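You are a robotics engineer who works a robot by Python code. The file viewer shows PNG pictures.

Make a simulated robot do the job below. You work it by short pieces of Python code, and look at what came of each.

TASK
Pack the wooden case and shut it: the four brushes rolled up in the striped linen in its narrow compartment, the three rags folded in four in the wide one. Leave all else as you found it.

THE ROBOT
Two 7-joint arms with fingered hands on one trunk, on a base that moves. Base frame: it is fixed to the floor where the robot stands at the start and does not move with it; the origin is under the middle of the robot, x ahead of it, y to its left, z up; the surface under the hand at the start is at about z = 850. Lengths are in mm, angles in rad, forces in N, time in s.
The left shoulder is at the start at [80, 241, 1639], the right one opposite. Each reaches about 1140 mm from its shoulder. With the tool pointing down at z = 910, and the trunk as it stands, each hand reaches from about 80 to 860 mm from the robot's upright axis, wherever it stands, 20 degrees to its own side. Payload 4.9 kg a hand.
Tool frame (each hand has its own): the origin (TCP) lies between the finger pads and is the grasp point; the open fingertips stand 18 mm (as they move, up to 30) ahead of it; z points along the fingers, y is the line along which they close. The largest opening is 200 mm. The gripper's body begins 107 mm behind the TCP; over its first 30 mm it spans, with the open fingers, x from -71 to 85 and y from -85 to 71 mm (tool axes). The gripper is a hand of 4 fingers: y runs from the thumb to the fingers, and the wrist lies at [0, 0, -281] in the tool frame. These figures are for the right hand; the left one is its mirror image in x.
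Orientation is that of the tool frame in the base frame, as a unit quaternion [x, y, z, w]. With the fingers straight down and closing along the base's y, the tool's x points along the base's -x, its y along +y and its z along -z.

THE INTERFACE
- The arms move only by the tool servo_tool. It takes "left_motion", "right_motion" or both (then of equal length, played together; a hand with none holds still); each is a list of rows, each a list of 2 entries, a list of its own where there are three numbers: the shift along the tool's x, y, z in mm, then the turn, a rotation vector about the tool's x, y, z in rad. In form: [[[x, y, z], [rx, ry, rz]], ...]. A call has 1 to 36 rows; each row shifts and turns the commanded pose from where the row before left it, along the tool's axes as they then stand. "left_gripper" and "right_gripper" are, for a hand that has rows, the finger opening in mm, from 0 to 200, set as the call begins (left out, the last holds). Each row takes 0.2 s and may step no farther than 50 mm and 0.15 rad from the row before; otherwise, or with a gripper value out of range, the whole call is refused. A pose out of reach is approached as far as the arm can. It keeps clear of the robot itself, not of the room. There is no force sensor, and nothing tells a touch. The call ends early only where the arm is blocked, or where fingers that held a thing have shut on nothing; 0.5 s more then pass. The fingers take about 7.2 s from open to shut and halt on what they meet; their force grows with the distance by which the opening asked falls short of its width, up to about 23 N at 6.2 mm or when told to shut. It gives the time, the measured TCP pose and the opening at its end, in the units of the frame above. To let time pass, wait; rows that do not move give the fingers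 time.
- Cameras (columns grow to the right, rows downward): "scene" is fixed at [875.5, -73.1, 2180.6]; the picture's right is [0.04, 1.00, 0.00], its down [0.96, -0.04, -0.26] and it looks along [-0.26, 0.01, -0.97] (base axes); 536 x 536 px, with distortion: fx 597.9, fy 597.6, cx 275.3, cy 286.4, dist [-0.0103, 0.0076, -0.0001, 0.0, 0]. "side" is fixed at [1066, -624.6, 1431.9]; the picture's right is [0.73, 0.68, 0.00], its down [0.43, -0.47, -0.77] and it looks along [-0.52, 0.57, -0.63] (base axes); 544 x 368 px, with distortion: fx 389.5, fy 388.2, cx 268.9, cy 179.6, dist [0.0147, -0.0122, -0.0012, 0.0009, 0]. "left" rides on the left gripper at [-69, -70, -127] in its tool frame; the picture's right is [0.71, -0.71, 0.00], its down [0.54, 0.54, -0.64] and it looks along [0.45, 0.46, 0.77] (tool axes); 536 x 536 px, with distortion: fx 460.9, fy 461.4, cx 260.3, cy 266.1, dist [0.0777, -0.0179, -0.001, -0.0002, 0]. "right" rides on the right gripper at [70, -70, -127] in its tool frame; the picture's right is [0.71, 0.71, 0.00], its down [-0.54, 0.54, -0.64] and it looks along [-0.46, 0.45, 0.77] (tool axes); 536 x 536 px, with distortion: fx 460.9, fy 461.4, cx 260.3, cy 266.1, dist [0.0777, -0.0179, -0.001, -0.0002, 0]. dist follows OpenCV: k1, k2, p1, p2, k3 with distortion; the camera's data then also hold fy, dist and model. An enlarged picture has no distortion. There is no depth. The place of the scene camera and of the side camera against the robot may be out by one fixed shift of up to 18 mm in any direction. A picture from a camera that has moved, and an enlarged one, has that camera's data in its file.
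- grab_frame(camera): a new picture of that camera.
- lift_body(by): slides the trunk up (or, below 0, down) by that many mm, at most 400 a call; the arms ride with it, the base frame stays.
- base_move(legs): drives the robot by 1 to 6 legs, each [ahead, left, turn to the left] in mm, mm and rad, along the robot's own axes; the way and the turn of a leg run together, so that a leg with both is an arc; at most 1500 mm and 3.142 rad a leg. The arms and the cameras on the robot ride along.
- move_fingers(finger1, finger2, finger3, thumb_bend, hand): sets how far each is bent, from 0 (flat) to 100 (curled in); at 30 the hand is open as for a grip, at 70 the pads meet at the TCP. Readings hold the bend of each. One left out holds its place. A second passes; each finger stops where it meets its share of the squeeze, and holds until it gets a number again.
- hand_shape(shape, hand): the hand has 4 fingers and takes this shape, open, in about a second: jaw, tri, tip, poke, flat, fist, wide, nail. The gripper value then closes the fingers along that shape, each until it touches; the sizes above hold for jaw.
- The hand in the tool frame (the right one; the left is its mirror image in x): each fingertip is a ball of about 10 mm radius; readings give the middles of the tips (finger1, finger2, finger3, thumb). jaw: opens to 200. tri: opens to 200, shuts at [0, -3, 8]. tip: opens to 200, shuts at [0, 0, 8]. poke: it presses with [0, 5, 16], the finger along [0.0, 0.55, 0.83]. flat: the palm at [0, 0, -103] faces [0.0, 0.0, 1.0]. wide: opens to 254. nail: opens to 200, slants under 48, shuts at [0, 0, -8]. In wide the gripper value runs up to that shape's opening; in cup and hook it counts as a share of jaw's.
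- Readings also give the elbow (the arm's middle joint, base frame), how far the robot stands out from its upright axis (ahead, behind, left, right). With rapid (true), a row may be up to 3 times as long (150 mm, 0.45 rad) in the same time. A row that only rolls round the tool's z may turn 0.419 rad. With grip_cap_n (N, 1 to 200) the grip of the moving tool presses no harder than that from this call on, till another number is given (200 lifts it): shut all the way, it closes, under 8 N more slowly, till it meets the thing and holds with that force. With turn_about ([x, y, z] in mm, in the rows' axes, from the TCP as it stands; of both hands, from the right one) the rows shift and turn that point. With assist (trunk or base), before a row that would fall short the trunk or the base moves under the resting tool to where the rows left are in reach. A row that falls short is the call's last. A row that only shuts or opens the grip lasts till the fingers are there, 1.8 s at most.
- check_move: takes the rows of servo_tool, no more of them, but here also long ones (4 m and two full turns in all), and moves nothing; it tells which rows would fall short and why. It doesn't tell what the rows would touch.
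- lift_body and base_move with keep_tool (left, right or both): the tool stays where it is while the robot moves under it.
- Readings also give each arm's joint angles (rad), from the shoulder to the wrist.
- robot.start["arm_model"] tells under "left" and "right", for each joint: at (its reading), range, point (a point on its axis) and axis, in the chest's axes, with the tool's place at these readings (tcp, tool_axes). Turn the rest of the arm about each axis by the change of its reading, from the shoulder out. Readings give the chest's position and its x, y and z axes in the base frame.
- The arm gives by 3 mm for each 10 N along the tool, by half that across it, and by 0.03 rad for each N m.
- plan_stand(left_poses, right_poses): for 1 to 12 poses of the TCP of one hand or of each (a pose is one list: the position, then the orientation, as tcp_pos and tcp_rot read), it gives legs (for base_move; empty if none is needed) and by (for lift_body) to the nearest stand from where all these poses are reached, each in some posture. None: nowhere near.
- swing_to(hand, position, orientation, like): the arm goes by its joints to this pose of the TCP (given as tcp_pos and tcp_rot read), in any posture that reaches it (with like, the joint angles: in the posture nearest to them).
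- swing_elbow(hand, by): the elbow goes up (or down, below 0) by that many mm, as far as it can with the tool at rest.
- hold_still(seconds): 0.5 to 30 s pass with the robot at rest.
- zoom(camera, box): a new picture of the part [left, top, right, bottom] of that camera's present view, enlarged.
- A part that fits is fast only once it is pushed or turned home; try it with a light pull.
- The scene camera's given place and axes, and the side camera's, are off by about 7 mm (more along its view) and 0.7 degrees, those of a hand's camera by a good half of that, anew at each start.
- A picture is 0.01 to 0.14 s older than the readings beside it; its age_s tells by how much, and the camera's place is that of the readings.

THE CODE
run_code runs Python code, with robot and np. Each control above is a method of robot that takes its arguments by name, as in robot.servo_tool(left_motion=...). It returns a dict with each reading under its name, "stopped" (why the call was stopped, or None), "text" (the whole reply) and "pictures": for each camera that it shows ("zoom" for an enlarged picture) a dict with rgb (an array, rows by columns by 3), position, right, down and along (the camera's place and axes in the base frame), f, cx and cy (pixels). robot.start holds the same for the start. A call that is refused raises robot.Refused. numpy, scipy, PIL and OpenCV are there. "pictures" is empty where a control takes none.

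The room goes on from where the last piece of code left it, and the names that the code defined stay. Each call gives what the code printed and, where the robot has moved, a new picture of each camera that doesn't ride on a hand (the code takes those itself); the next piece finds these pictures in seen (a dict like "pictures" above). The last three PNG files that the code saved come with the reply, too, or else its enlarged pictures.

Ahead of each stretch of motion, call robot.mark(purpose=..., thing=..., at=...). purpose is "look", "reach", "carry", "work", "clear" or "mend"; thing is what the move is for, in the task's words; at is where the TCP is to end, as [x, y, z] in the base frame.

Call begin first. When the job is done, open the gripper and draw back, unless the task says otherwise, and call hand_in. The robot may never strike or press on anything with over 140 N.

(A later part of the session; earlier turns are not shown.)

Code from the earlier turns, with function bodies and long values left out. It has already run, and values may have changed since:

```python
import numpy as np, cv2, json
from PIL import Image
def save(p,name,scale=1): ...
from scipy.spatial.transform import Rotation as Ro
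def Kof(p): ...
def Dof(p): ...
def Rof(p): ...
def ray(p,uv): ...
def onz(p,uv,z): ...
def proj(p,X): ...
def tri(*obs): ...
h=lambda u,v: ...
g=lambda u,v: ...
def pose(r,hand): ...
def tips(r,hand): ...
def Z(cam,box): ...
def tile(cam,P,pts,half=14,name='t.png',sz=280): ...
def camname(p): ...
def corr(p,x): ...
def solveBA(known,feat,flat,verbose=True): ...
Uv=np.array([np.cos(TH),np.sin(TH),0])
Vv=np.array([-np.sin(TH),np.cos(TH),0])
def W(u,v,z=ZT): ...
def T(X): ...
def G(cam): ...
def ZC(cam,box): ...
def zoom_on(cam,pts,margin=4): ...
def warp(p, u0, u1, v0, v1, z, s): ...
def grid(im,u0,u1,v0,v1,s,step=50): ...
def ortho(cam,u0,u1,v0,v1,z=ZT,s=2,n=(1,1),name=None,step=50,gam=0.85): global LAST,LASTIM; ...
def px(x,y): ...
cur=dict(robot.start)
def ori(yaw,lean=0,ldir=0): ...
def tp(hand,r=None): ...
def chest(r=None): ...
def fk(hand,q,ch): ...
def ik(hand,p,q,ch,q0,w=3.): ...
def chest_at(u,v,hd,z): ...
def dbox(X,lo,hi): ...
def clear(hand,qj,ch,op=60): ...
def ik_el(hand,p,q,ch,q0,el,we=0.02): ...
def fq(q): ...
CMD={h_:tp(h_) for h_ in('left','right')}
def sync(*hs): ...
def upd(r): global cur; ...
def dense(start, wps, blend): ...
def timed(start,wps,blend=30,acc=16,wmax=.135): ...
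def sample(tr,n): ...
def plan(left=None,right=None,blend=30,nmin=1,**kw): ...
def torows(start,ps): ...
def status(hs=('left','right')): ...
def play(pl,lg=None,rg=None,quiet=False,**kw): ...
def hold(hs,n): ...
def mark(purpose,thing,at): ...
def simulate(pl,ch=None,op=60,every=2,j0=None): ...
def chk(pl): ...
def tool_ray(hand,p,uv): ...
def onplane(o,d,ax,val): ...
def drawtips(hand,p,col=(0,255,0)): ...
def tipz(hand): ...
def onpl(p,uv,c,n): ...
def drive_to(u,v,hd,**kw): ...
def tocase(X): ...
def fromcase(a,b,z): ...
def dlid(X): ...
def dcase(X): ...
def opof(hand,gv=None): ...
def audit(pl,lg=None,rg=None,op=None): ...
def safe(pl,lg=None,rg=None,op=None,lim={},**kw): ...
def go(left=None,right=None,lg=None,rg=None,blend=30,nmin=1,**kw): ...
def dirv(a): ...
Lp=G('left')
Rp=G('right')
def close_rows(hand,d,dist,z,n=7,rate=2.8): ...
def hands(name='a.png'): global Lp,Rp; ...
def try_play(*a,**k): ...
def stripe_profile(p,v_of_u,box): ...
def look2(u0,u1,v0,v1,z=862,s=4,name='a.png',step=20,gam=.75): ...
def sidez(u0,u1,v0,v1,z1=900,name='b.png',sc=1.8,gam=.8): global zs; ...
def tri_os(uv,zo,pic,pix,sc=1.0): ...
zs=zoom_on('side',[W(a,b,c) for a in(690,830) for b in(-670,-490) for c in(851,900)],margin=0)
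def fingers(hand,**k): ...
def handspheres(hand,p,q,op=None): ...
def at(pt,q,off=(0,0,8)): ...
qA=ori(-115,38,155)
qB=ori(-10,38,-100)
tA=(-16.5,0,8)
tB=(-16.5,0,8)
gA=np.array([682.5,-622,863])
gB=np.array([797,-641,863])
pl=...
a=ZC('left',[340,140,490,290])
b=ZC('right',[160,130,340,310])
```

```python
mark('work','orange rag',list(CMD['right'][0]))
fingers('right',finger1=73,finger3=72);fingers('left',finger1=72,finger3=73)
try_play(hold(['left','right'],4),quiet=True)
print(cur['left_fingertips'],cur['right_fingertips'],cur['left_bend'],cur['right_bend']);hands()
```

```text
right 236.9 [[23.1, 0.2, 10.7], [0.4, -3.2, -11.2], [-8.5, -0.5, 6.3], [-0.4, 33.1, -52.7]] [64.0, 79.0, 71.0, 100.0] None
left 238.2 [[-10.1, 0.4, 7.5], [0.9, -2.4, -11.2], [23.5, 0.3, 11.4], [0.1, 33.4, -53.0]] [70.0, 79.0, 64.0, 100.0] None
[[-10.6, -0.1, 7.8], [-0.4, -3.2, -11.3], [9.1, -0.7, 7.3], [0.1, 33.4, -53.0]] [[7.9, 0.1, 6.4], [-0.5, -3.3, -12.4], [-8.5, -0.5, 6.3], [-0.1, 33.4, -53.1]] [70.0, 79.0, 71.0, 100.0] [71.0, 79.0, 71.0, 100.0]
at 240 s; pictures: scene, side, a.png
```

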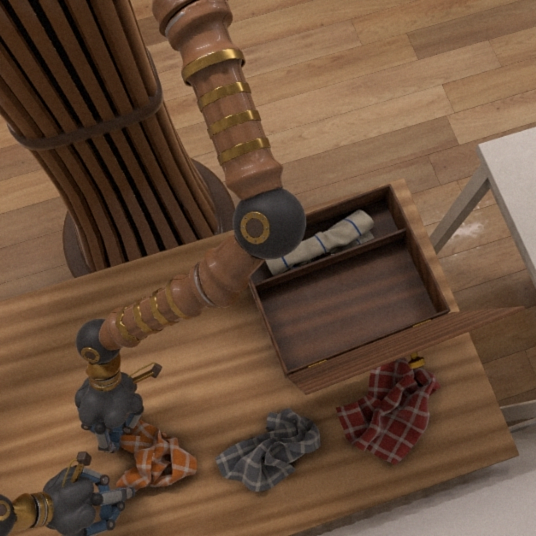

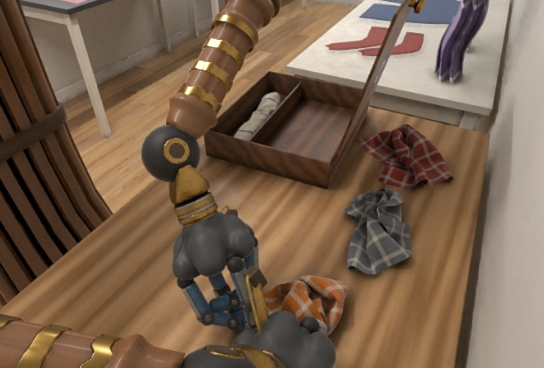

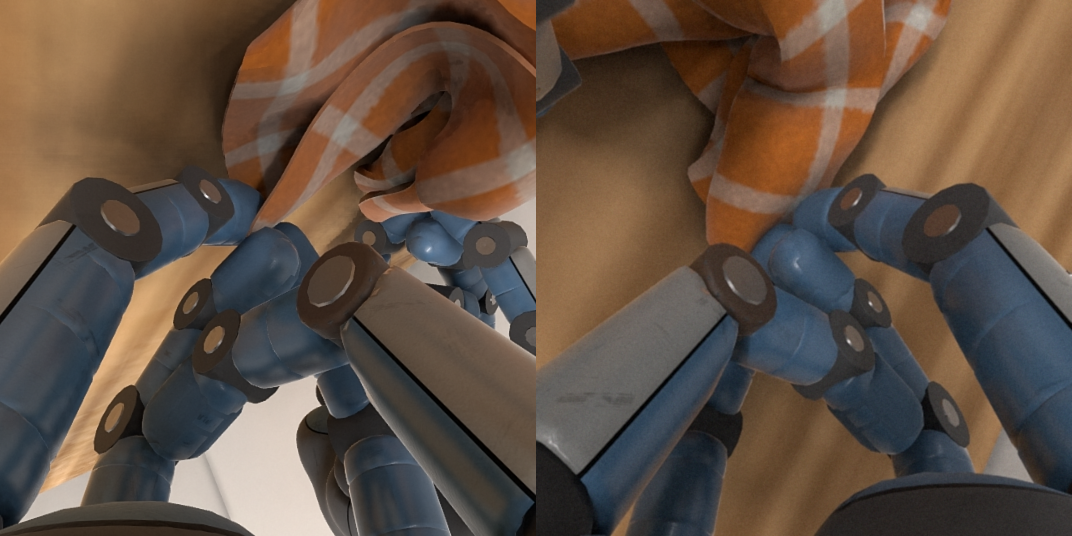

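```python
mark('work','orange rag',[660,-610,930])
pA,pB=CMD['left'][0],CMD['right'][0]
go(left=[(pA+[-8,3,20],None,7),(pA+[-40,15,55],None,14)],right=[(pB+[0,0,20],None,7),(pB+[-10,0,55],None,14)])
print(cur['left_fingertips'],cur['right_fingertips']);hands()
```

```text
t 242.0 rows 7
left tcp [ 650.9 -610.3  934.7] off [1.1 0.2 0.2] ang 0.003 w 54.4 fingers j [0.22, 1.38, -2.16, 1.8, 0.44, -1.01, 0.13] el [ 506. -181. 1373.]
right tcp [ 788.3 -634.4  933.8] off [-0.1 -1.3 -0.7] ang 0.003 w 53.3 fingers j [0.76, 0.95, -1.44, 1.22, 1.53, -1.12, 0.45] el [ 370. -949. 1224.]
[[-10.6, -0.1, 7.8], [-0.4, -3.2, -11.3], [8.6, -0.3, 5.4], [0.1, 33.4, -53.0]] [[7.9, 0.1, 6.4], [-0.5, -3.3, -12.4], [-8.5, -0.5, 6.3], [-0.1, 33.4, -53.1]]
at 242 s; pictures: scene, side, a.png
```

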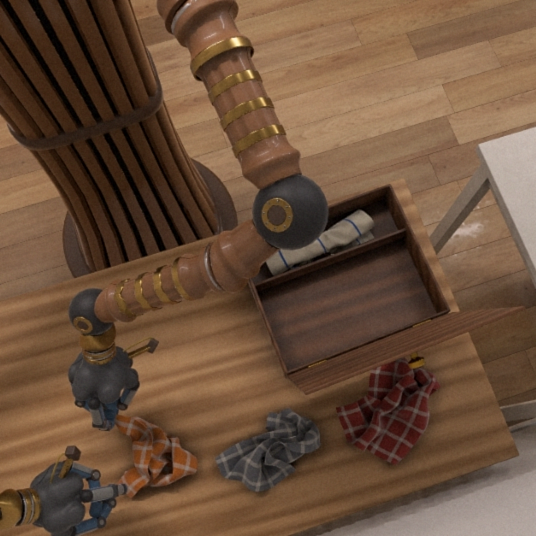

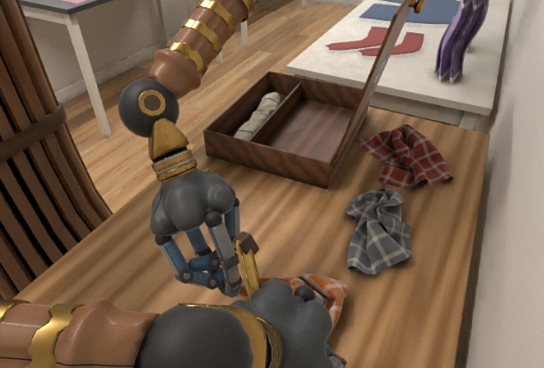

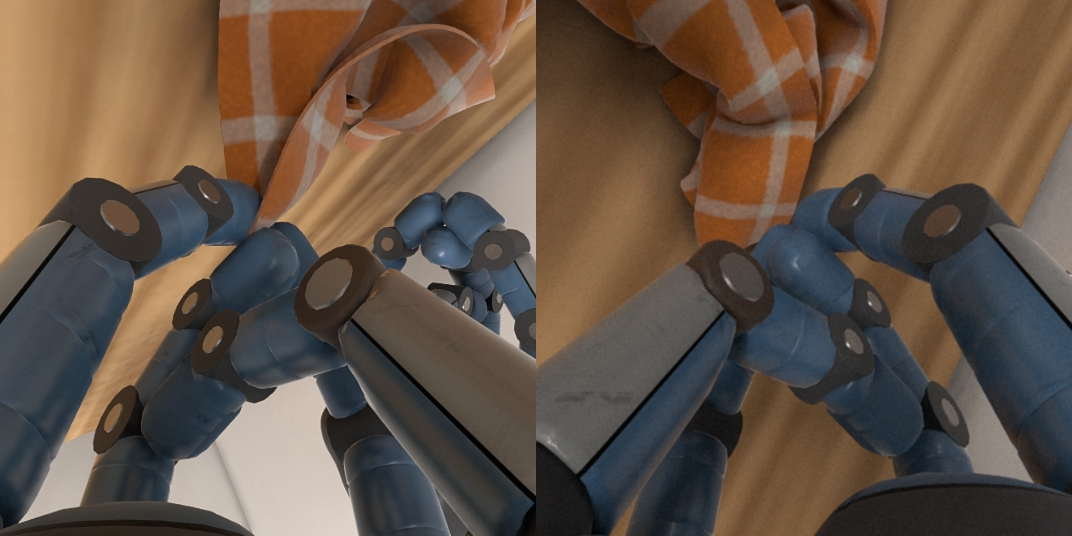

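```python
a=ZC('left',[320,20,500,200]);b=ZC('right',[120,100,300,280]);Image.fromarray((255*(np.hstack([a['rgb'],b['rgb']])/255.)**.7).astype(np.uint8)).save('a.png')
look2(700,860,-690,-520,z=865,s=5,name='b.png',step=10)
ortho(Rp,720,860,-690,-540,z=865,s=5,name='c.png',step=10,gam=.7);
```

```text
at 242 s; pictures: a.png, b.png, c.png
```

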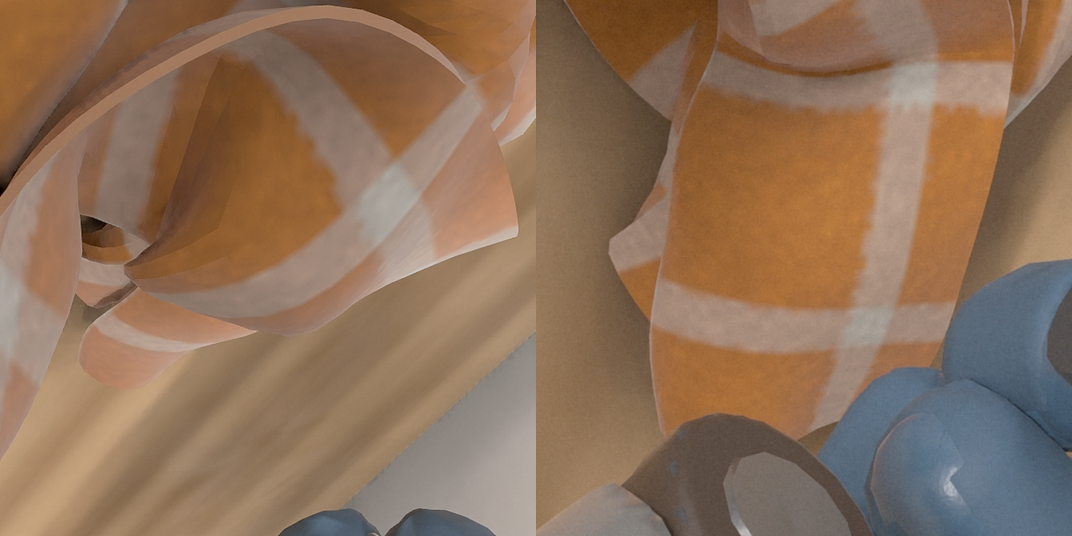

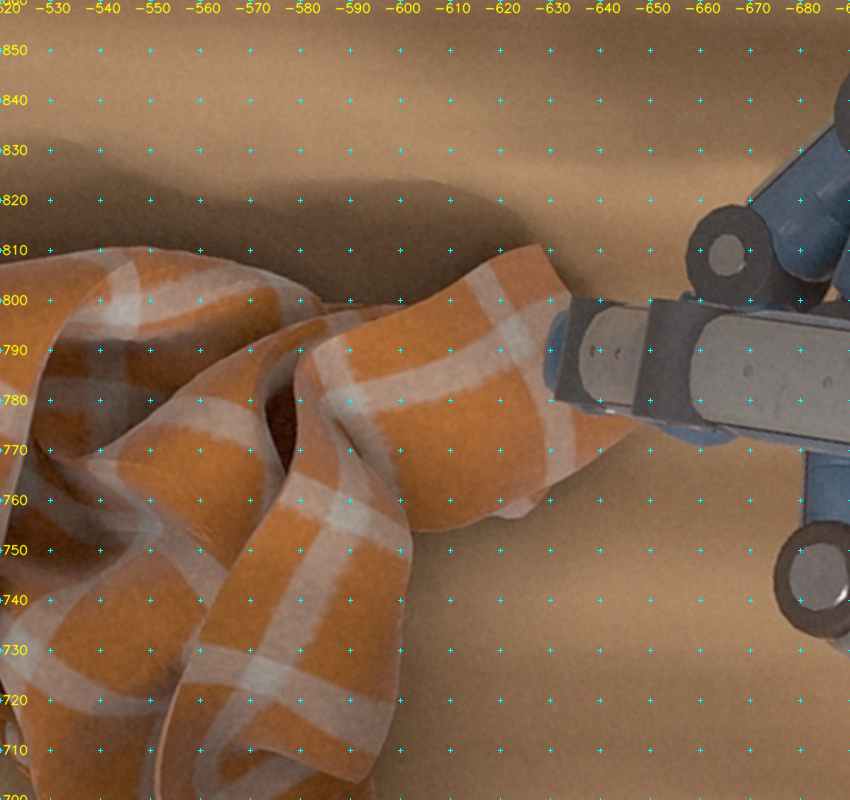

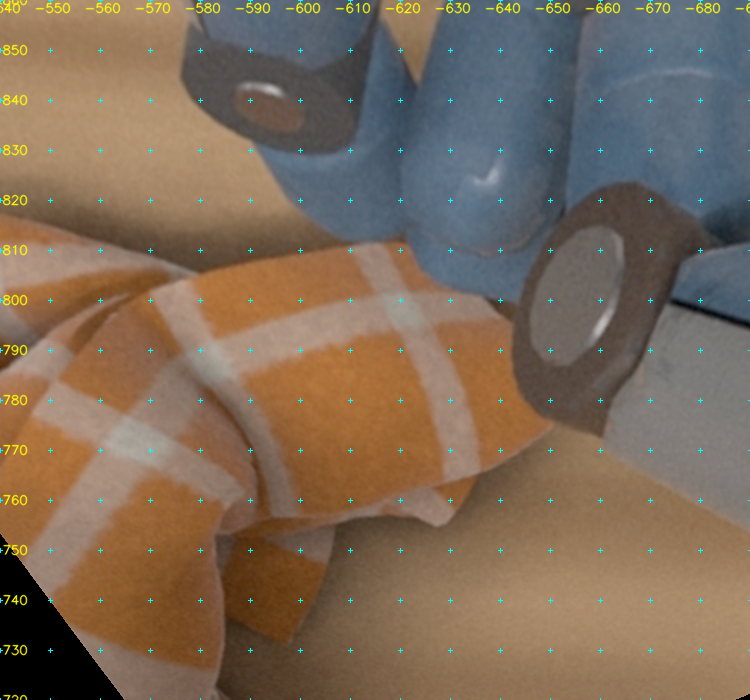

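```python
mark('mend','orange rag',[802,-618,871])
fingers('right',finger1=64,finger3=64)
qB=ori(-73)
go(right=[([802,-622,925],qB,20),([802,-617,900],None,10),([802,-617,870.5],None,6)],blend=10)
print(tipz('right'));hands('b.png')
fingers('right',finger1=73,finger3=73);try_play(hold(['right'],2),quiet=True)
print(cur['right_fingertips']);hands()
```

```text
right 243.6 [[25.8, 0.2, 8.1], [0.0, -2.5, -10.3], [-24.0, 0.1, 7.4], [-0.1, 33.4, -53.1]] [64.0, 78.0, 64.0, 100.0] None
t 247.7 rows 19
right tcp [ 802.1 -618.5  871.5] off [ 0.1 -1.5  1. ] ang 0.004 w 58.4 fingers j [0.37, 1.08, -1.53, 0.98, 1.13, -1.33, 1.93] el [ 459. -830. 1271.]
[[ 826.8 -611.2  863.3]
 [ 801.  -616.   882.5]
 [ 779.4 -625.6  865.3]
 [ 812.  -650.4  924.6]]
right 249.4 [[11.3, 0.3, 7.1], [-0.3, -2.7, -11.0], [-10.0, 0.0, 5.1], [-0.1, 33.4, -53.1]] [70.0, 79.0, 71.0, 100.0] None
[[11.3, 0.3, 7.1], [-0.3, -2.7, -11.0], [-9.5, 0.7, 6.2], [-0.1, 33.4, -53.1]]
at 251 s; pictures: scene, side, b.png, a.png
```

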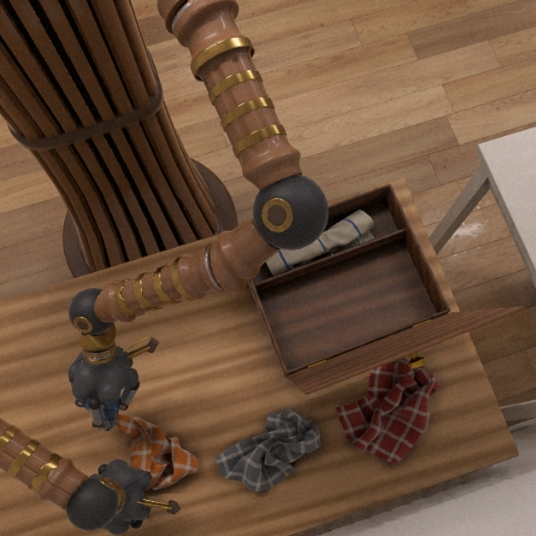

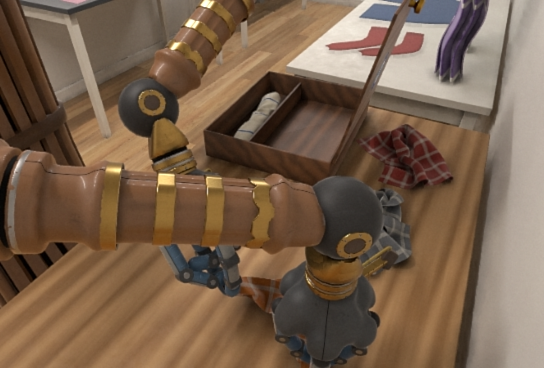

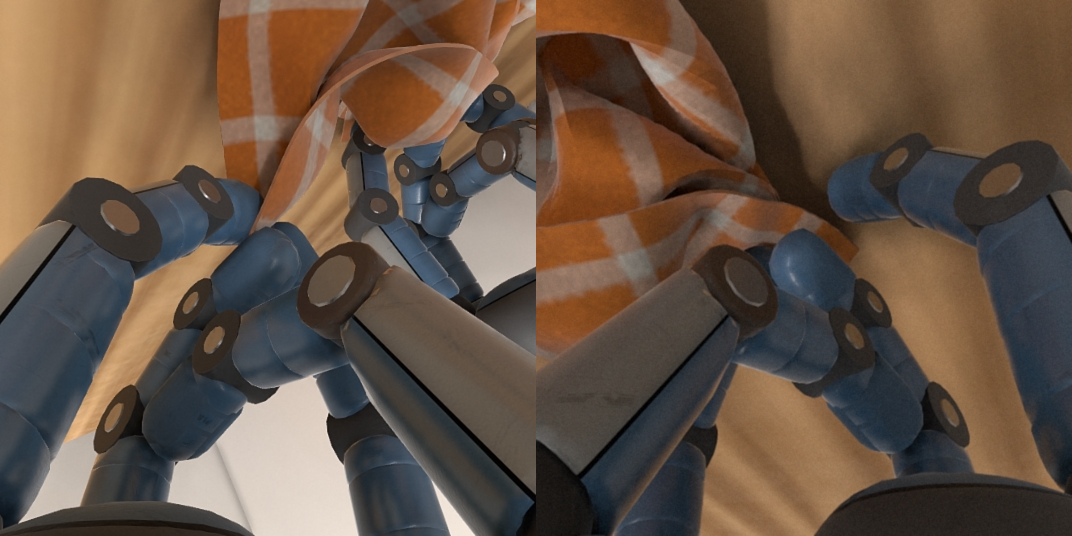

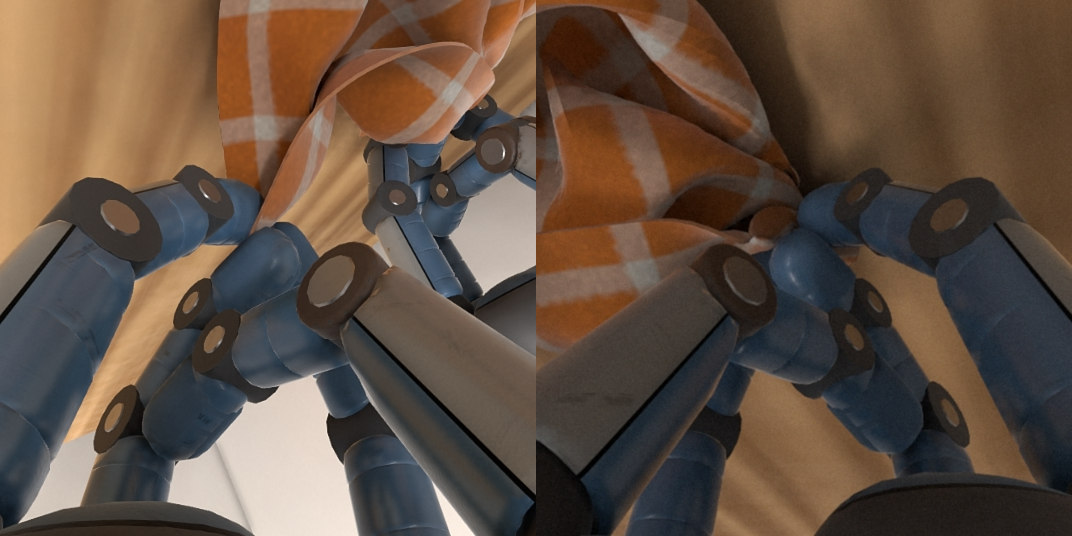

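```python
mark('work','orange rag',[680,-580,1150])
qA=ori(-170,20,180);qB=ori(-10)
pl=plan(left=[([630,-605,960],ori(-125,34,160),12),([540,-585,1060],ori(-150,26,170),25),([470,-570,1150],qA,25)],right=[([800,-617,895],None,7),([770,-612,965],ori(-60),18),([715,-595,1060],ori(-35),25),([665,-575,1150],qB,25)])
print(audit(pl));safe(pl)
hands();sidez(420,720,-620,-520,z1=1180,sc=1.5)
```

```text
{'left': {'lid': 216, 'case': 233, 'table': 65, 'wall': 333, 'ik': 0, 'j': [0.07, 2.0, -2.04, 2.24, 1.32, -1.14, -0.75]}, 'right': {'lid': 239, 'case': 320, 'table': 10, 'wall': 137, 'ik': 0, 'j': [0.6, 1.37, -1.5, 1.77, 1.39, -1.68, 1.33]}, 'hands': 53}
t 254.9 rows 18
left tcp [ 470.7 -570.1 1150.1] off [ 0.7 -0.1  0.1] ang 0.007 w 54.6 fingers j [0.11, 1.91, -1.96, 2.26, 1.28, -1.26, -0.77] el [ 502. -231. 1615.]
right tcp [ 665.6 -575.6 1149.3] off [ 0.6 -0.6 -0.7] ang 0.002 w 54.0 fingers j [0.6, 1.38, -1.5, 1.79, 1.39, -1.68, 1.35] el [ 462. -938. 1397.]
at 256 s; pictures: scene, side, a.png, b.png
```

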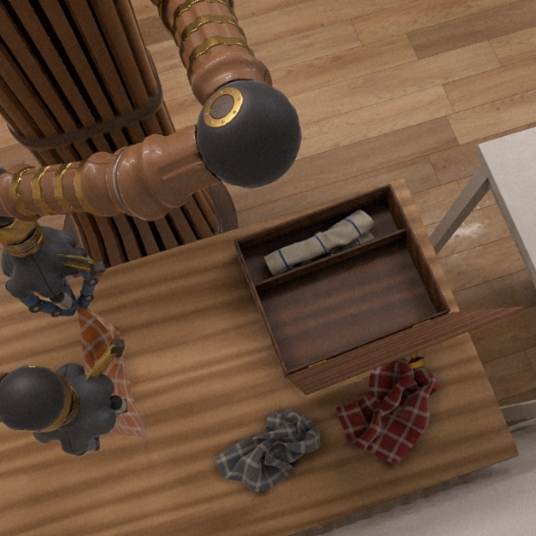

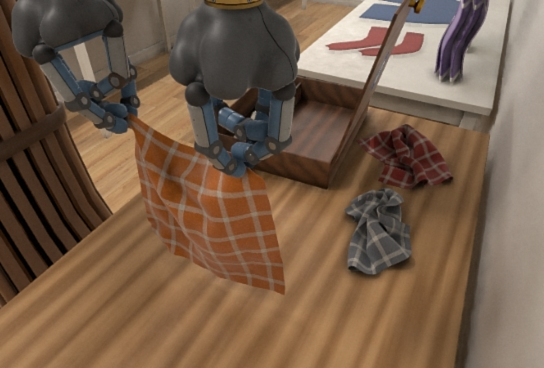

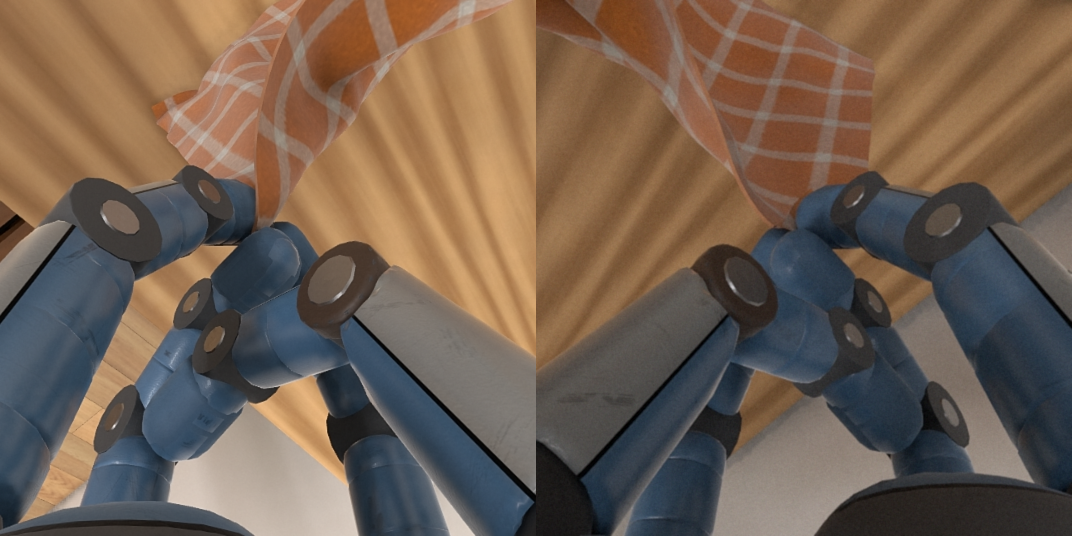

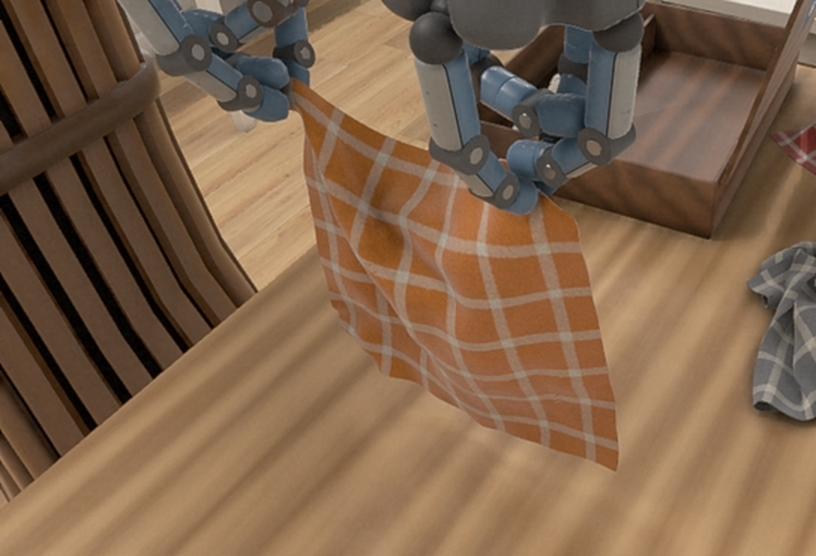

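```python
def vplane(pic,O,e1,e2,a0,a1,b0,b1,s=2,name='a.png',step=20):
    # picture of the plane O + a*e1 + b*e2 (table axes); a to the right, b up
    aa=a0+(np.arange(int((a1-a0)*s))+.5)/s;bb=b1-(np.arange(int((b1-b0)*s))+.5)/s
    A,B=np.meshgrid(aa,bb);X=np.array(O,float)+A[...,None]*np.array(e1,float)+B[...,None]*np.array(e2,float)
    Xw=X[...,0:1]*Uv+X[...,1:2]*Vv+X[...,2:3]*np.array([0,0,1.]);uv=proj(pic,Xw.reshape(-1,3)).reshape(A.shape+(2,)).astype(np.float32)
    im=cv2.remap(pic['rgb'],uv[...,0],uv[...,1],cv2.INTER_CUBIC)
    for a in range(int(np.ceil(a0/step))*step,int(a1),step):
        cv2.putText(im,str(a),(int((a-a0)*s)-12,12),0,.35,(255,255,0),1,cv2.LINE_AA)
        for b in range(int(np.ceil(b0/step))*step,int(b1),step): cv2.drawMarker(im,(int((a-a0)*s),int((b1-b)*s)),(0,255,255),cv2.MARKER_CROSS,4,1)
    for b in range(int(np.ceil(b0/step))*step,int(b1),step): cv2.putText(im,str(b),(2,int((b1-b)*s)+4),0,.35,(255,255,0),1,cv2.LINE_AA)
    Image.fromarray(im).save(name)
vplane(zs,[0,-573,0],[1,0,0],[0,0,1],420,760,851,1180,s=2.4)
```

```text
at 256 s; pictures: a.png
```

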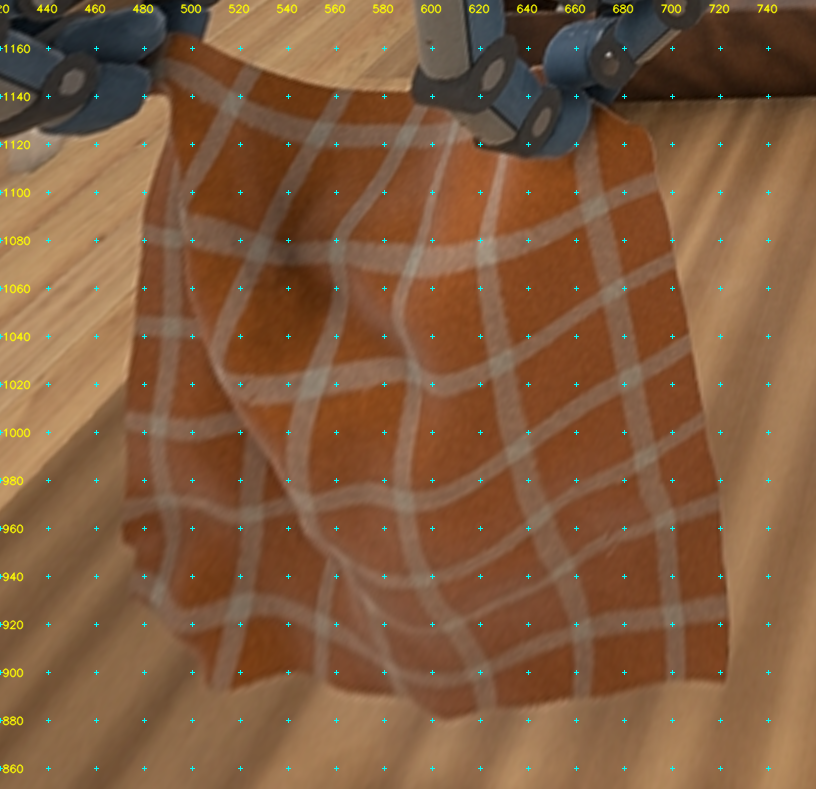

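```python
a=ZC('left',[130,30,290,190]);b=zoom_on('scene',[W(a_,b_,c_) for a_ in(440,740) for b_ in(-620,-520) for c_ in(880,1150)])
Image.fromarray(np.hstack([a['rgb'],b['rgb']])).save('a.png')
```

```text
at 259 s; pictures: a.png
```

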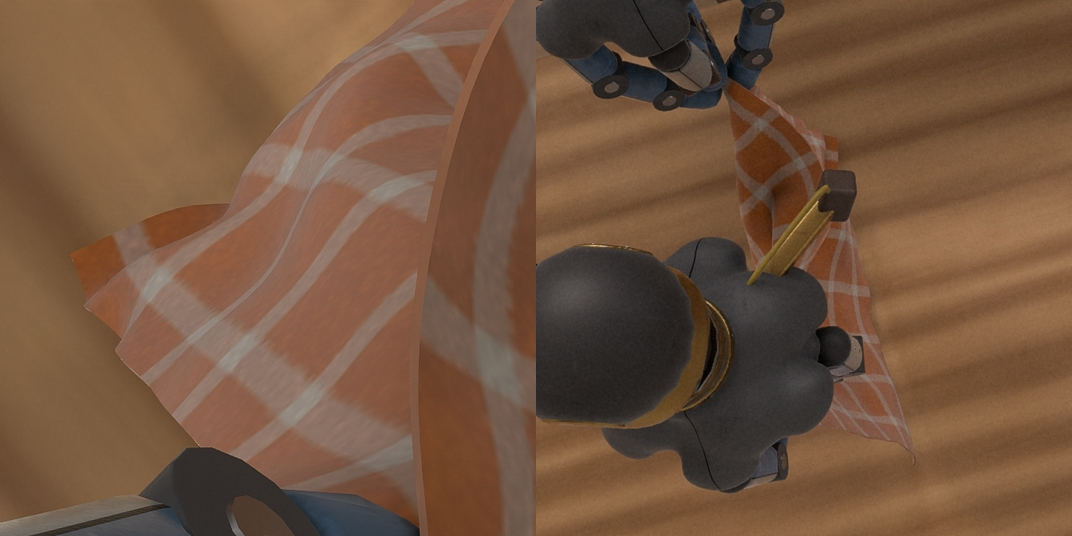

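```python
def pp(hand):
    p,q=tp(hand);F=np.array(cur[hand+'_fingertips']);i,j=(0,2) if cur[hand+'_shape']=='fingers' else (1,3);return p+q.apply((F[i]+F[j])/2)
def two(path,qL,qR,dL,dR):
    # path of (mid point, step); dL,dR: offsets of the two pinch points
    f=lambda q,i:q[i] if isinstance(q,list) else q
    return dict(left=[(at(np.array(w[0])+dL,f(qL,i),(0,0,7)),f(qL,i),w[1]) for i,w in enumerate(path)],right=[(at(np.array(w[0])+dR,f(qR,i),(0,0,7)),f(qR,i),w[1]) for i,w in enumerate(path)])
def plan2(ws,blend=30,nmin=1):
    # both hands keep step: each piece between waypoints takes the same time for both
    hs=list(ws);n=len(ws[hs[0]]);S={h_:[CMD[h_]]+[(np.array(w[0],float),w[1]) for w in ws[h_]] for h_ in hs};A={h_:[np.r_[S[h_][0][0],S[h_][0][1].as_quat()]] for h_ in hs};V=[]
    for k in range(n):
        m=max(1,int(np.ceil(max(max(np.linalg.norm(S[h_][k+1][0]-S[h_][k][0]),300*(S[h_][k+1][1]*S[h_][k][1].inv()).magnitude()) for h_ in hs))))
        for h_ in hs:
            (p0,q0),(p1,q1)=S[h_][k],S[h_][k+1];rv=(q1*q0.inv()).as_rotvec()
            for i in range(1,m+1):
                qq=(Ro.from_rotvec(rv*i/m)*q0).as_quat();qq*=np.sign(qq@A[h_][-1][3:]);A[h_].append(np.r_[p0+(p1-p0)*i/m,qq])
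        V+=[ws[hs[0]][k][2]]*m
    V=np.array(V,float);N=len(V)+1;Vp=np.r_[V[0],V];B={}
    for h_ in hs:
        a=np.array(A[h_]);b=a.copy()
        for i in range(N):
            k=int(min(blend*min(1,Vp[max(0,i-10):i+10].min()/25),i,N-1-i))
            if k>0:b[i]=a[i-k:i+k+1].mean(0)
        B[h_]=(b[:,:3],Ro.from_quat(b[:,3:]))
    dp=np.max([np.linalg.norm(np.diff(B[h_][0],axis=0),axis=1) for h_ in hs],axis=0);da=np.max([(B[h_][1][1:]*B[h_][1][:-1].inv()).magnitude() for h_ in hs],axis=0)
    ds=np.maximum(np.maximum(dp,300*da),1e-6);v=np.minimum(np.minimum(V*ds/np.maximum(dp,1e-9),.135*ds/np.maximum(da,1e-9)),48);v[0]=min(v[0],8);v[-1]=min(v[-1],6)
    for i in range(1,len(v)): v[i]=min(v[i],np.sqrt(v[i-1]**2+24*ds[i]))
    for i in range(len(v)-2,-1,-1): v[i]=min(v[i],np.sqrt(v[i+1]**2+24*ds[i]))
    t=np.r_[0,np.cumsum(ds/v)];n=max(nmin,int(np.ceil(t[-1])))
    return {h_:sample((B[h_][0],B[h_][1],t),n) for h_ in hs}
qL=ori(-180,12,180);qR=ori(0,5,0)
hw=104
mark('work','orange rag',[545,-680,905])
pl=plan2(two([([545,-400,1140],25),([545,-405,1105],15),([545,-490,1045],22),([545,-590,965],22),([545,-665,905],18)],qL,qR,[-hw,0,0],[hw,0,0]))
print(audit(pl));safe(pl)
look2(380,740,-720,-340,z=853,s=2.4,name='b.png');hands()
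```

```text
{'left': {'lid': 255, 'case': 221, 'table': 44, 'wall': 434, 'ik': 0, 'j': [-0.14, 1.47, -2.17, 1.8, 1.09, -1.13, -0.99]}, 'right': {'lid': 113, 'case': 228, 'table': 45, 'wall': 273, 'ik': 0, 'j': [0.73, 1.16, -1.79, 1.57, 1.22, -1.42, 0.92]}, 'hands': 70}
t 266.1 rows 26
left tcp [ 439.8 -665.5  911.3] off [ 0.3 -0.5 -0.5] ang 0.003 w 54.6 fingers j [-0.1, 1.39, -2.1, 1.82, 1.04, -1.22, -1.03] el [ 504. -319. 1380.]
right tcp [ 649.9 -666.   911.4] off [ 0.3 -1.  -0.6] ang 0.002 w 54.4 fingers j [0.74, 1.16, -1.8, 1.59, 1.21, -1.43, 0.94] el [ 404. -967. 1293.]
at 267 s; pictures: scene, side, b.png, a.png
```

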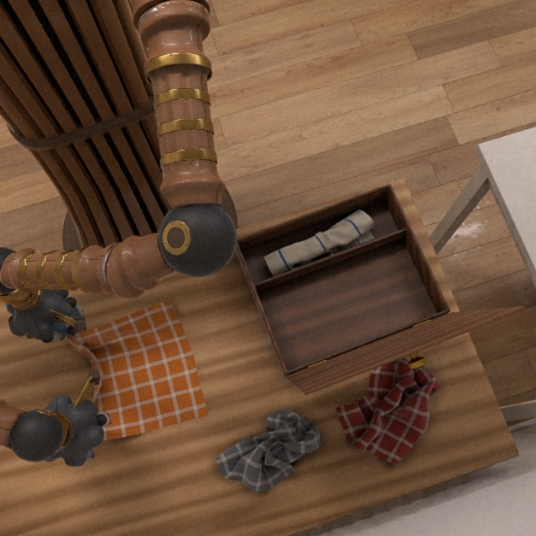

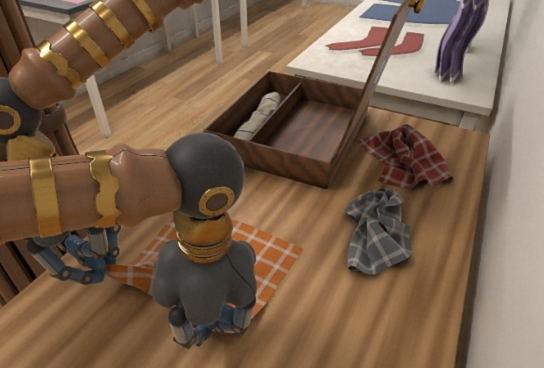

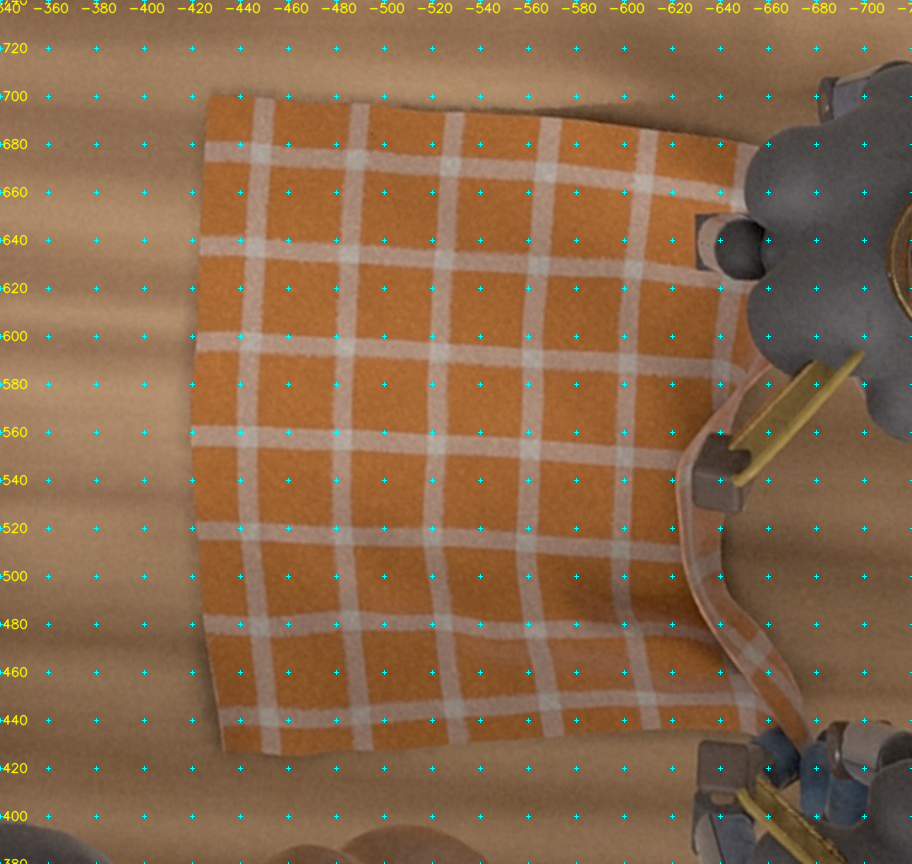

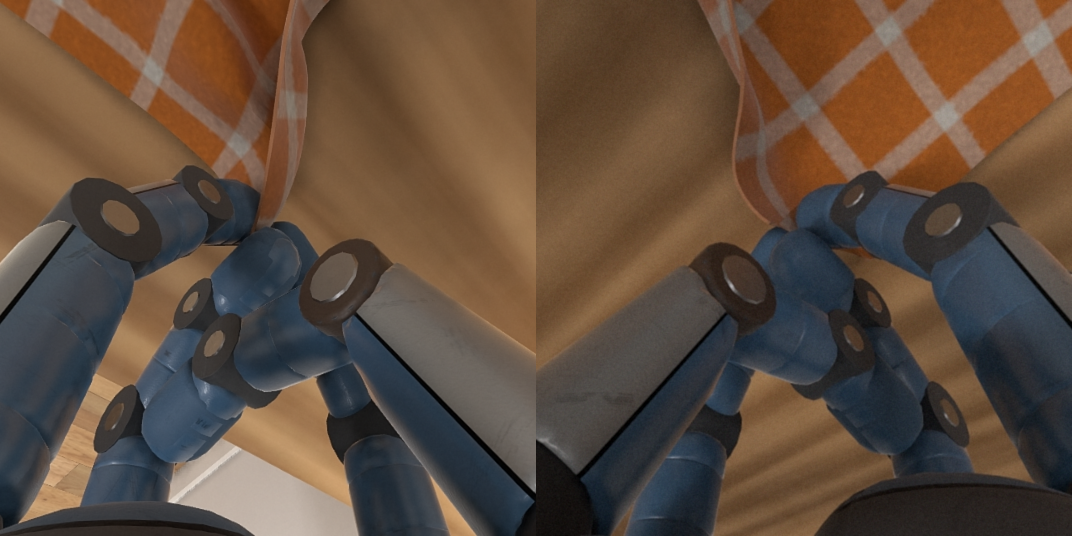

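```python
def lean(q,ang,ldir):
    b=np.radians(ldir);return Ro.from_rotvec(np.cross([0,0,1.],[np.cos(b),np.sin(b),0])*np.radians(ang))*q
mark('work','orange rag',[555,-440,878])
ls=[0,5,15,22,25]
pl=plan2(two([([553,-625,945],14),([555,-560,965],18),([555,-490,935],18),([555,-452,892],14),([555,-442,872],8)],[lean(qL,a,90) for a in ls],[lean(qR,a,90) for a in ls],[-114,-2,0],[114,2,0]))
print(audit(pl));safe(pl)
look2(380,740,-640,-340,z=856,s=2.4,name='b.png');hands();sidez(420,710,-600,-400,z1=900,name='c.png',sc=1.5)
```

```text
{'left': {'lid': 198, 'case': 66, 'table': 7, 'wall': 439, 'ik': 0, 'j': [0.72, 1.36, -2.43, 2.17, 0.37, -0.71, -1.05]}, 'right': {'lid': 39, 'case': 66, 'table': 8, 'wall': 257, 'ik': 0, 'j': [-0.13, 1.16, -1.75, 0.85, 1.23, -1.61, 1.11]}, 'hands': 73}
t 274.2 rows 20
left tcp [ 440.9 -441.5  878.4] off [ 1.3 -0.4  0.2] ang 0.003 w 55.0 fingers j [0.72, 1.35, -2.43, 2.18, 0.36, -0.73, -1.05] el [ 413.   20. 1353.]
right tcp [ 670.7 -437.7  876.2] off [ 1.1 -0.7 -2.1] ang 0.008 w 54.6 fingers j [-0.12, 1.16, -1.74, 0.88, 1.21, -1.62, 1.13] el [ 475. -637. 1295.]
at 276 s; pictures: scene, side, b.png, a.png, c.png
```

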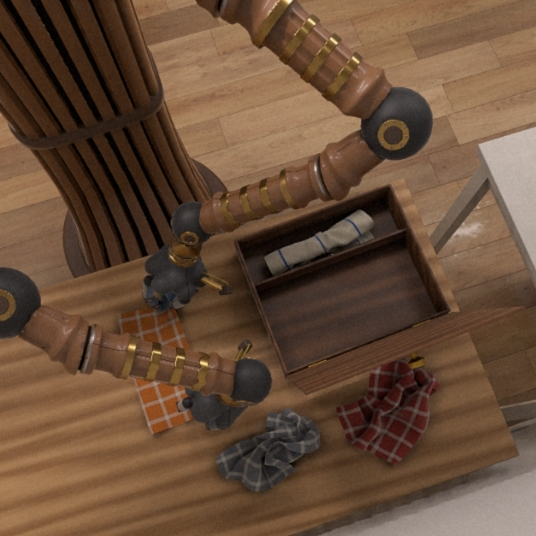

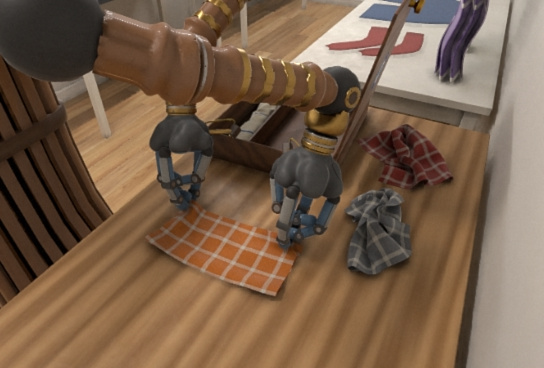

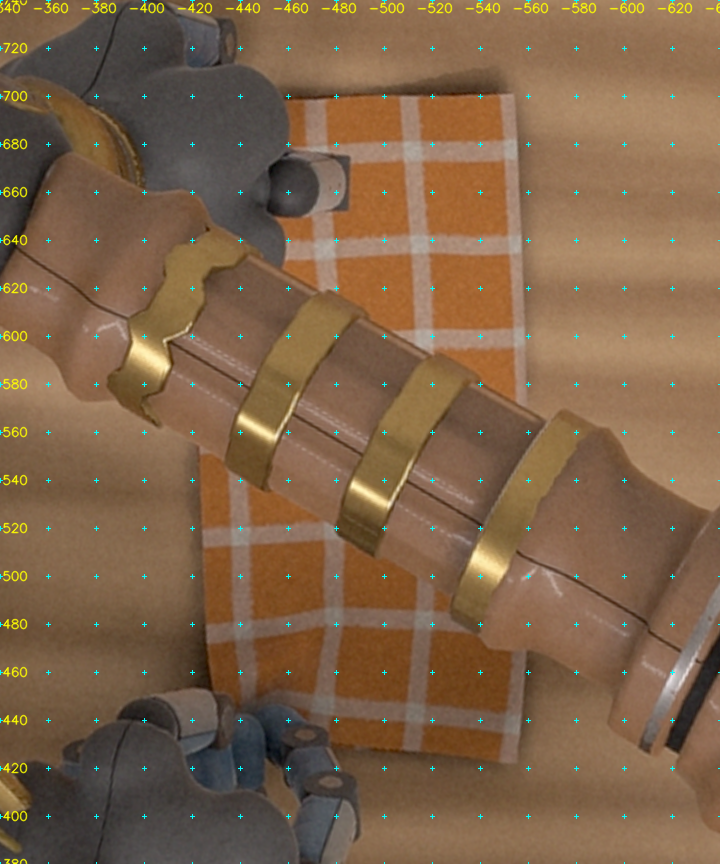

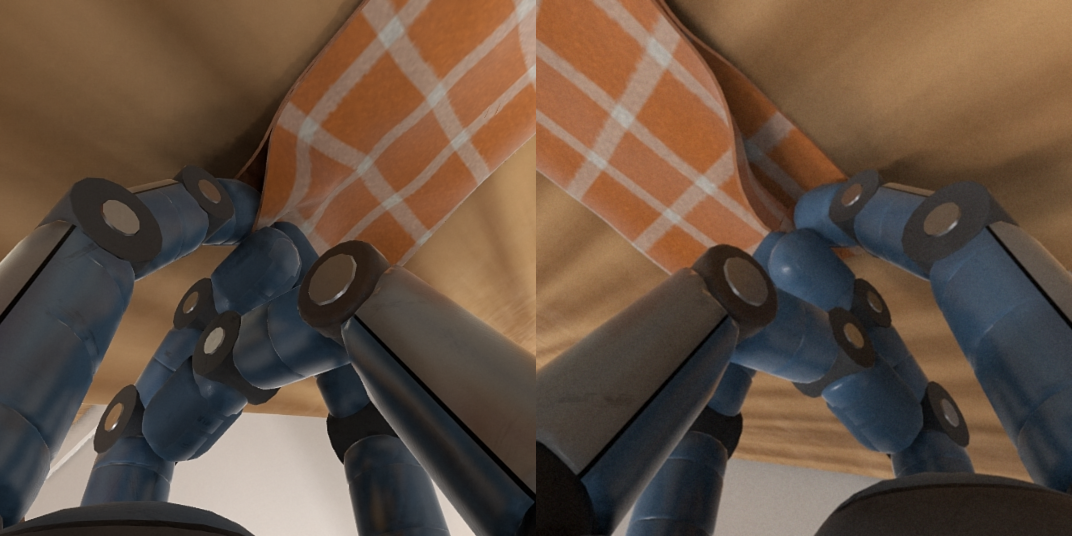

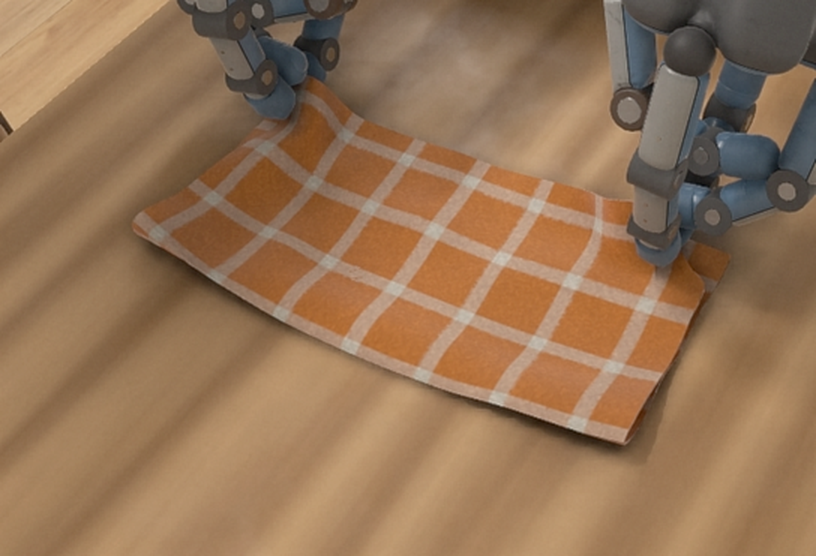

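```python
mark('clear','orange rag',[562,-436,920])
fingers('left',finger1=63,finger3=63);fingers('right',finger1=63,finger3=63)
pL,pR=CMD['left'][0],CMD['right'][0]
mL=ori(-90,22,90);mR=ori(90,22,-90)
pl=plan2(dict(left=[(pL+[-4,16,8],CMD['left'][1],8),(pL+[-5,28,50],lean(ori(-170),22,90),16),(at([520,-390,950],mL),ori(-115,22,90),25),(at([562,-420,935],mL),mL,25)],
 right=[(pR+[4,16,8],CMD['right'][1],8),(pR+[5,15,50],ori(5,15,90),16),(at([640,-540,960],mR),ori(60,12,-90),25),(at([562,-565,935],mR),mR,25)]))
print(audit(pl));safe(pl)
look2(380,740,-640,-340,z=856,s=2.4,name='b.png');hands();sidez(420,710,-600,-400,z1=900,name='c.png',sc=1.5)
```

```text
left 277.2 [[-24.8, -0.6, 6.8], [-0.4, -3.7, -11.1], [27.8, -0.6, 8.8], [0.1, 33.4, -53.0]] [64.0, 79.0, 63.0, 100.0] None
right 278.5 [[23.8, -0.2, 7.5], [-0.3, -2.7, -11.0], [-26.7, -0.1, 8.2], [-0.1, 33.4, -53.1]] [65.0, 79.0, 63.0, 100.0] None
{'left': {'lid': 119, 'case': 61, 'table': 5, 'wall': 367, 'ik': 0, 'j': [0.65, 1.55, -2.22, 1.91, 1.45, -0.6, -0.33]}, 'right': {'lid': 27, 'case': 61, 'table': 5, 'wall': 253, 'ik': 0, 'j': [0.9, 1.22, -1.96, 1.92, 1.28, -1.0, -0.5]}, 'hands': 26}
t 283.6 rows 19
left tcp [ 563.  -417.7  942.4] off [ 1.  -0.7 -0. ] ang 0.005 w 58.8 fingers j [0.69, 1.52, -2.19, 1.92, 1.41, -0.65, -0.34] el [ 439.   14. 1432.]
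right tcp [ 562.5 -569.8  941. ] off [ 0.5 -1.8 -1.4] ang 0.006 w 60.1 fingers j [0.89, 1.23, -1.97, 1.93, 1.27, -1.0, -0.48] el [  367. -1025.  1315.]
at 284 s; pictures: scene, side, b.png, a.png, c.png
```

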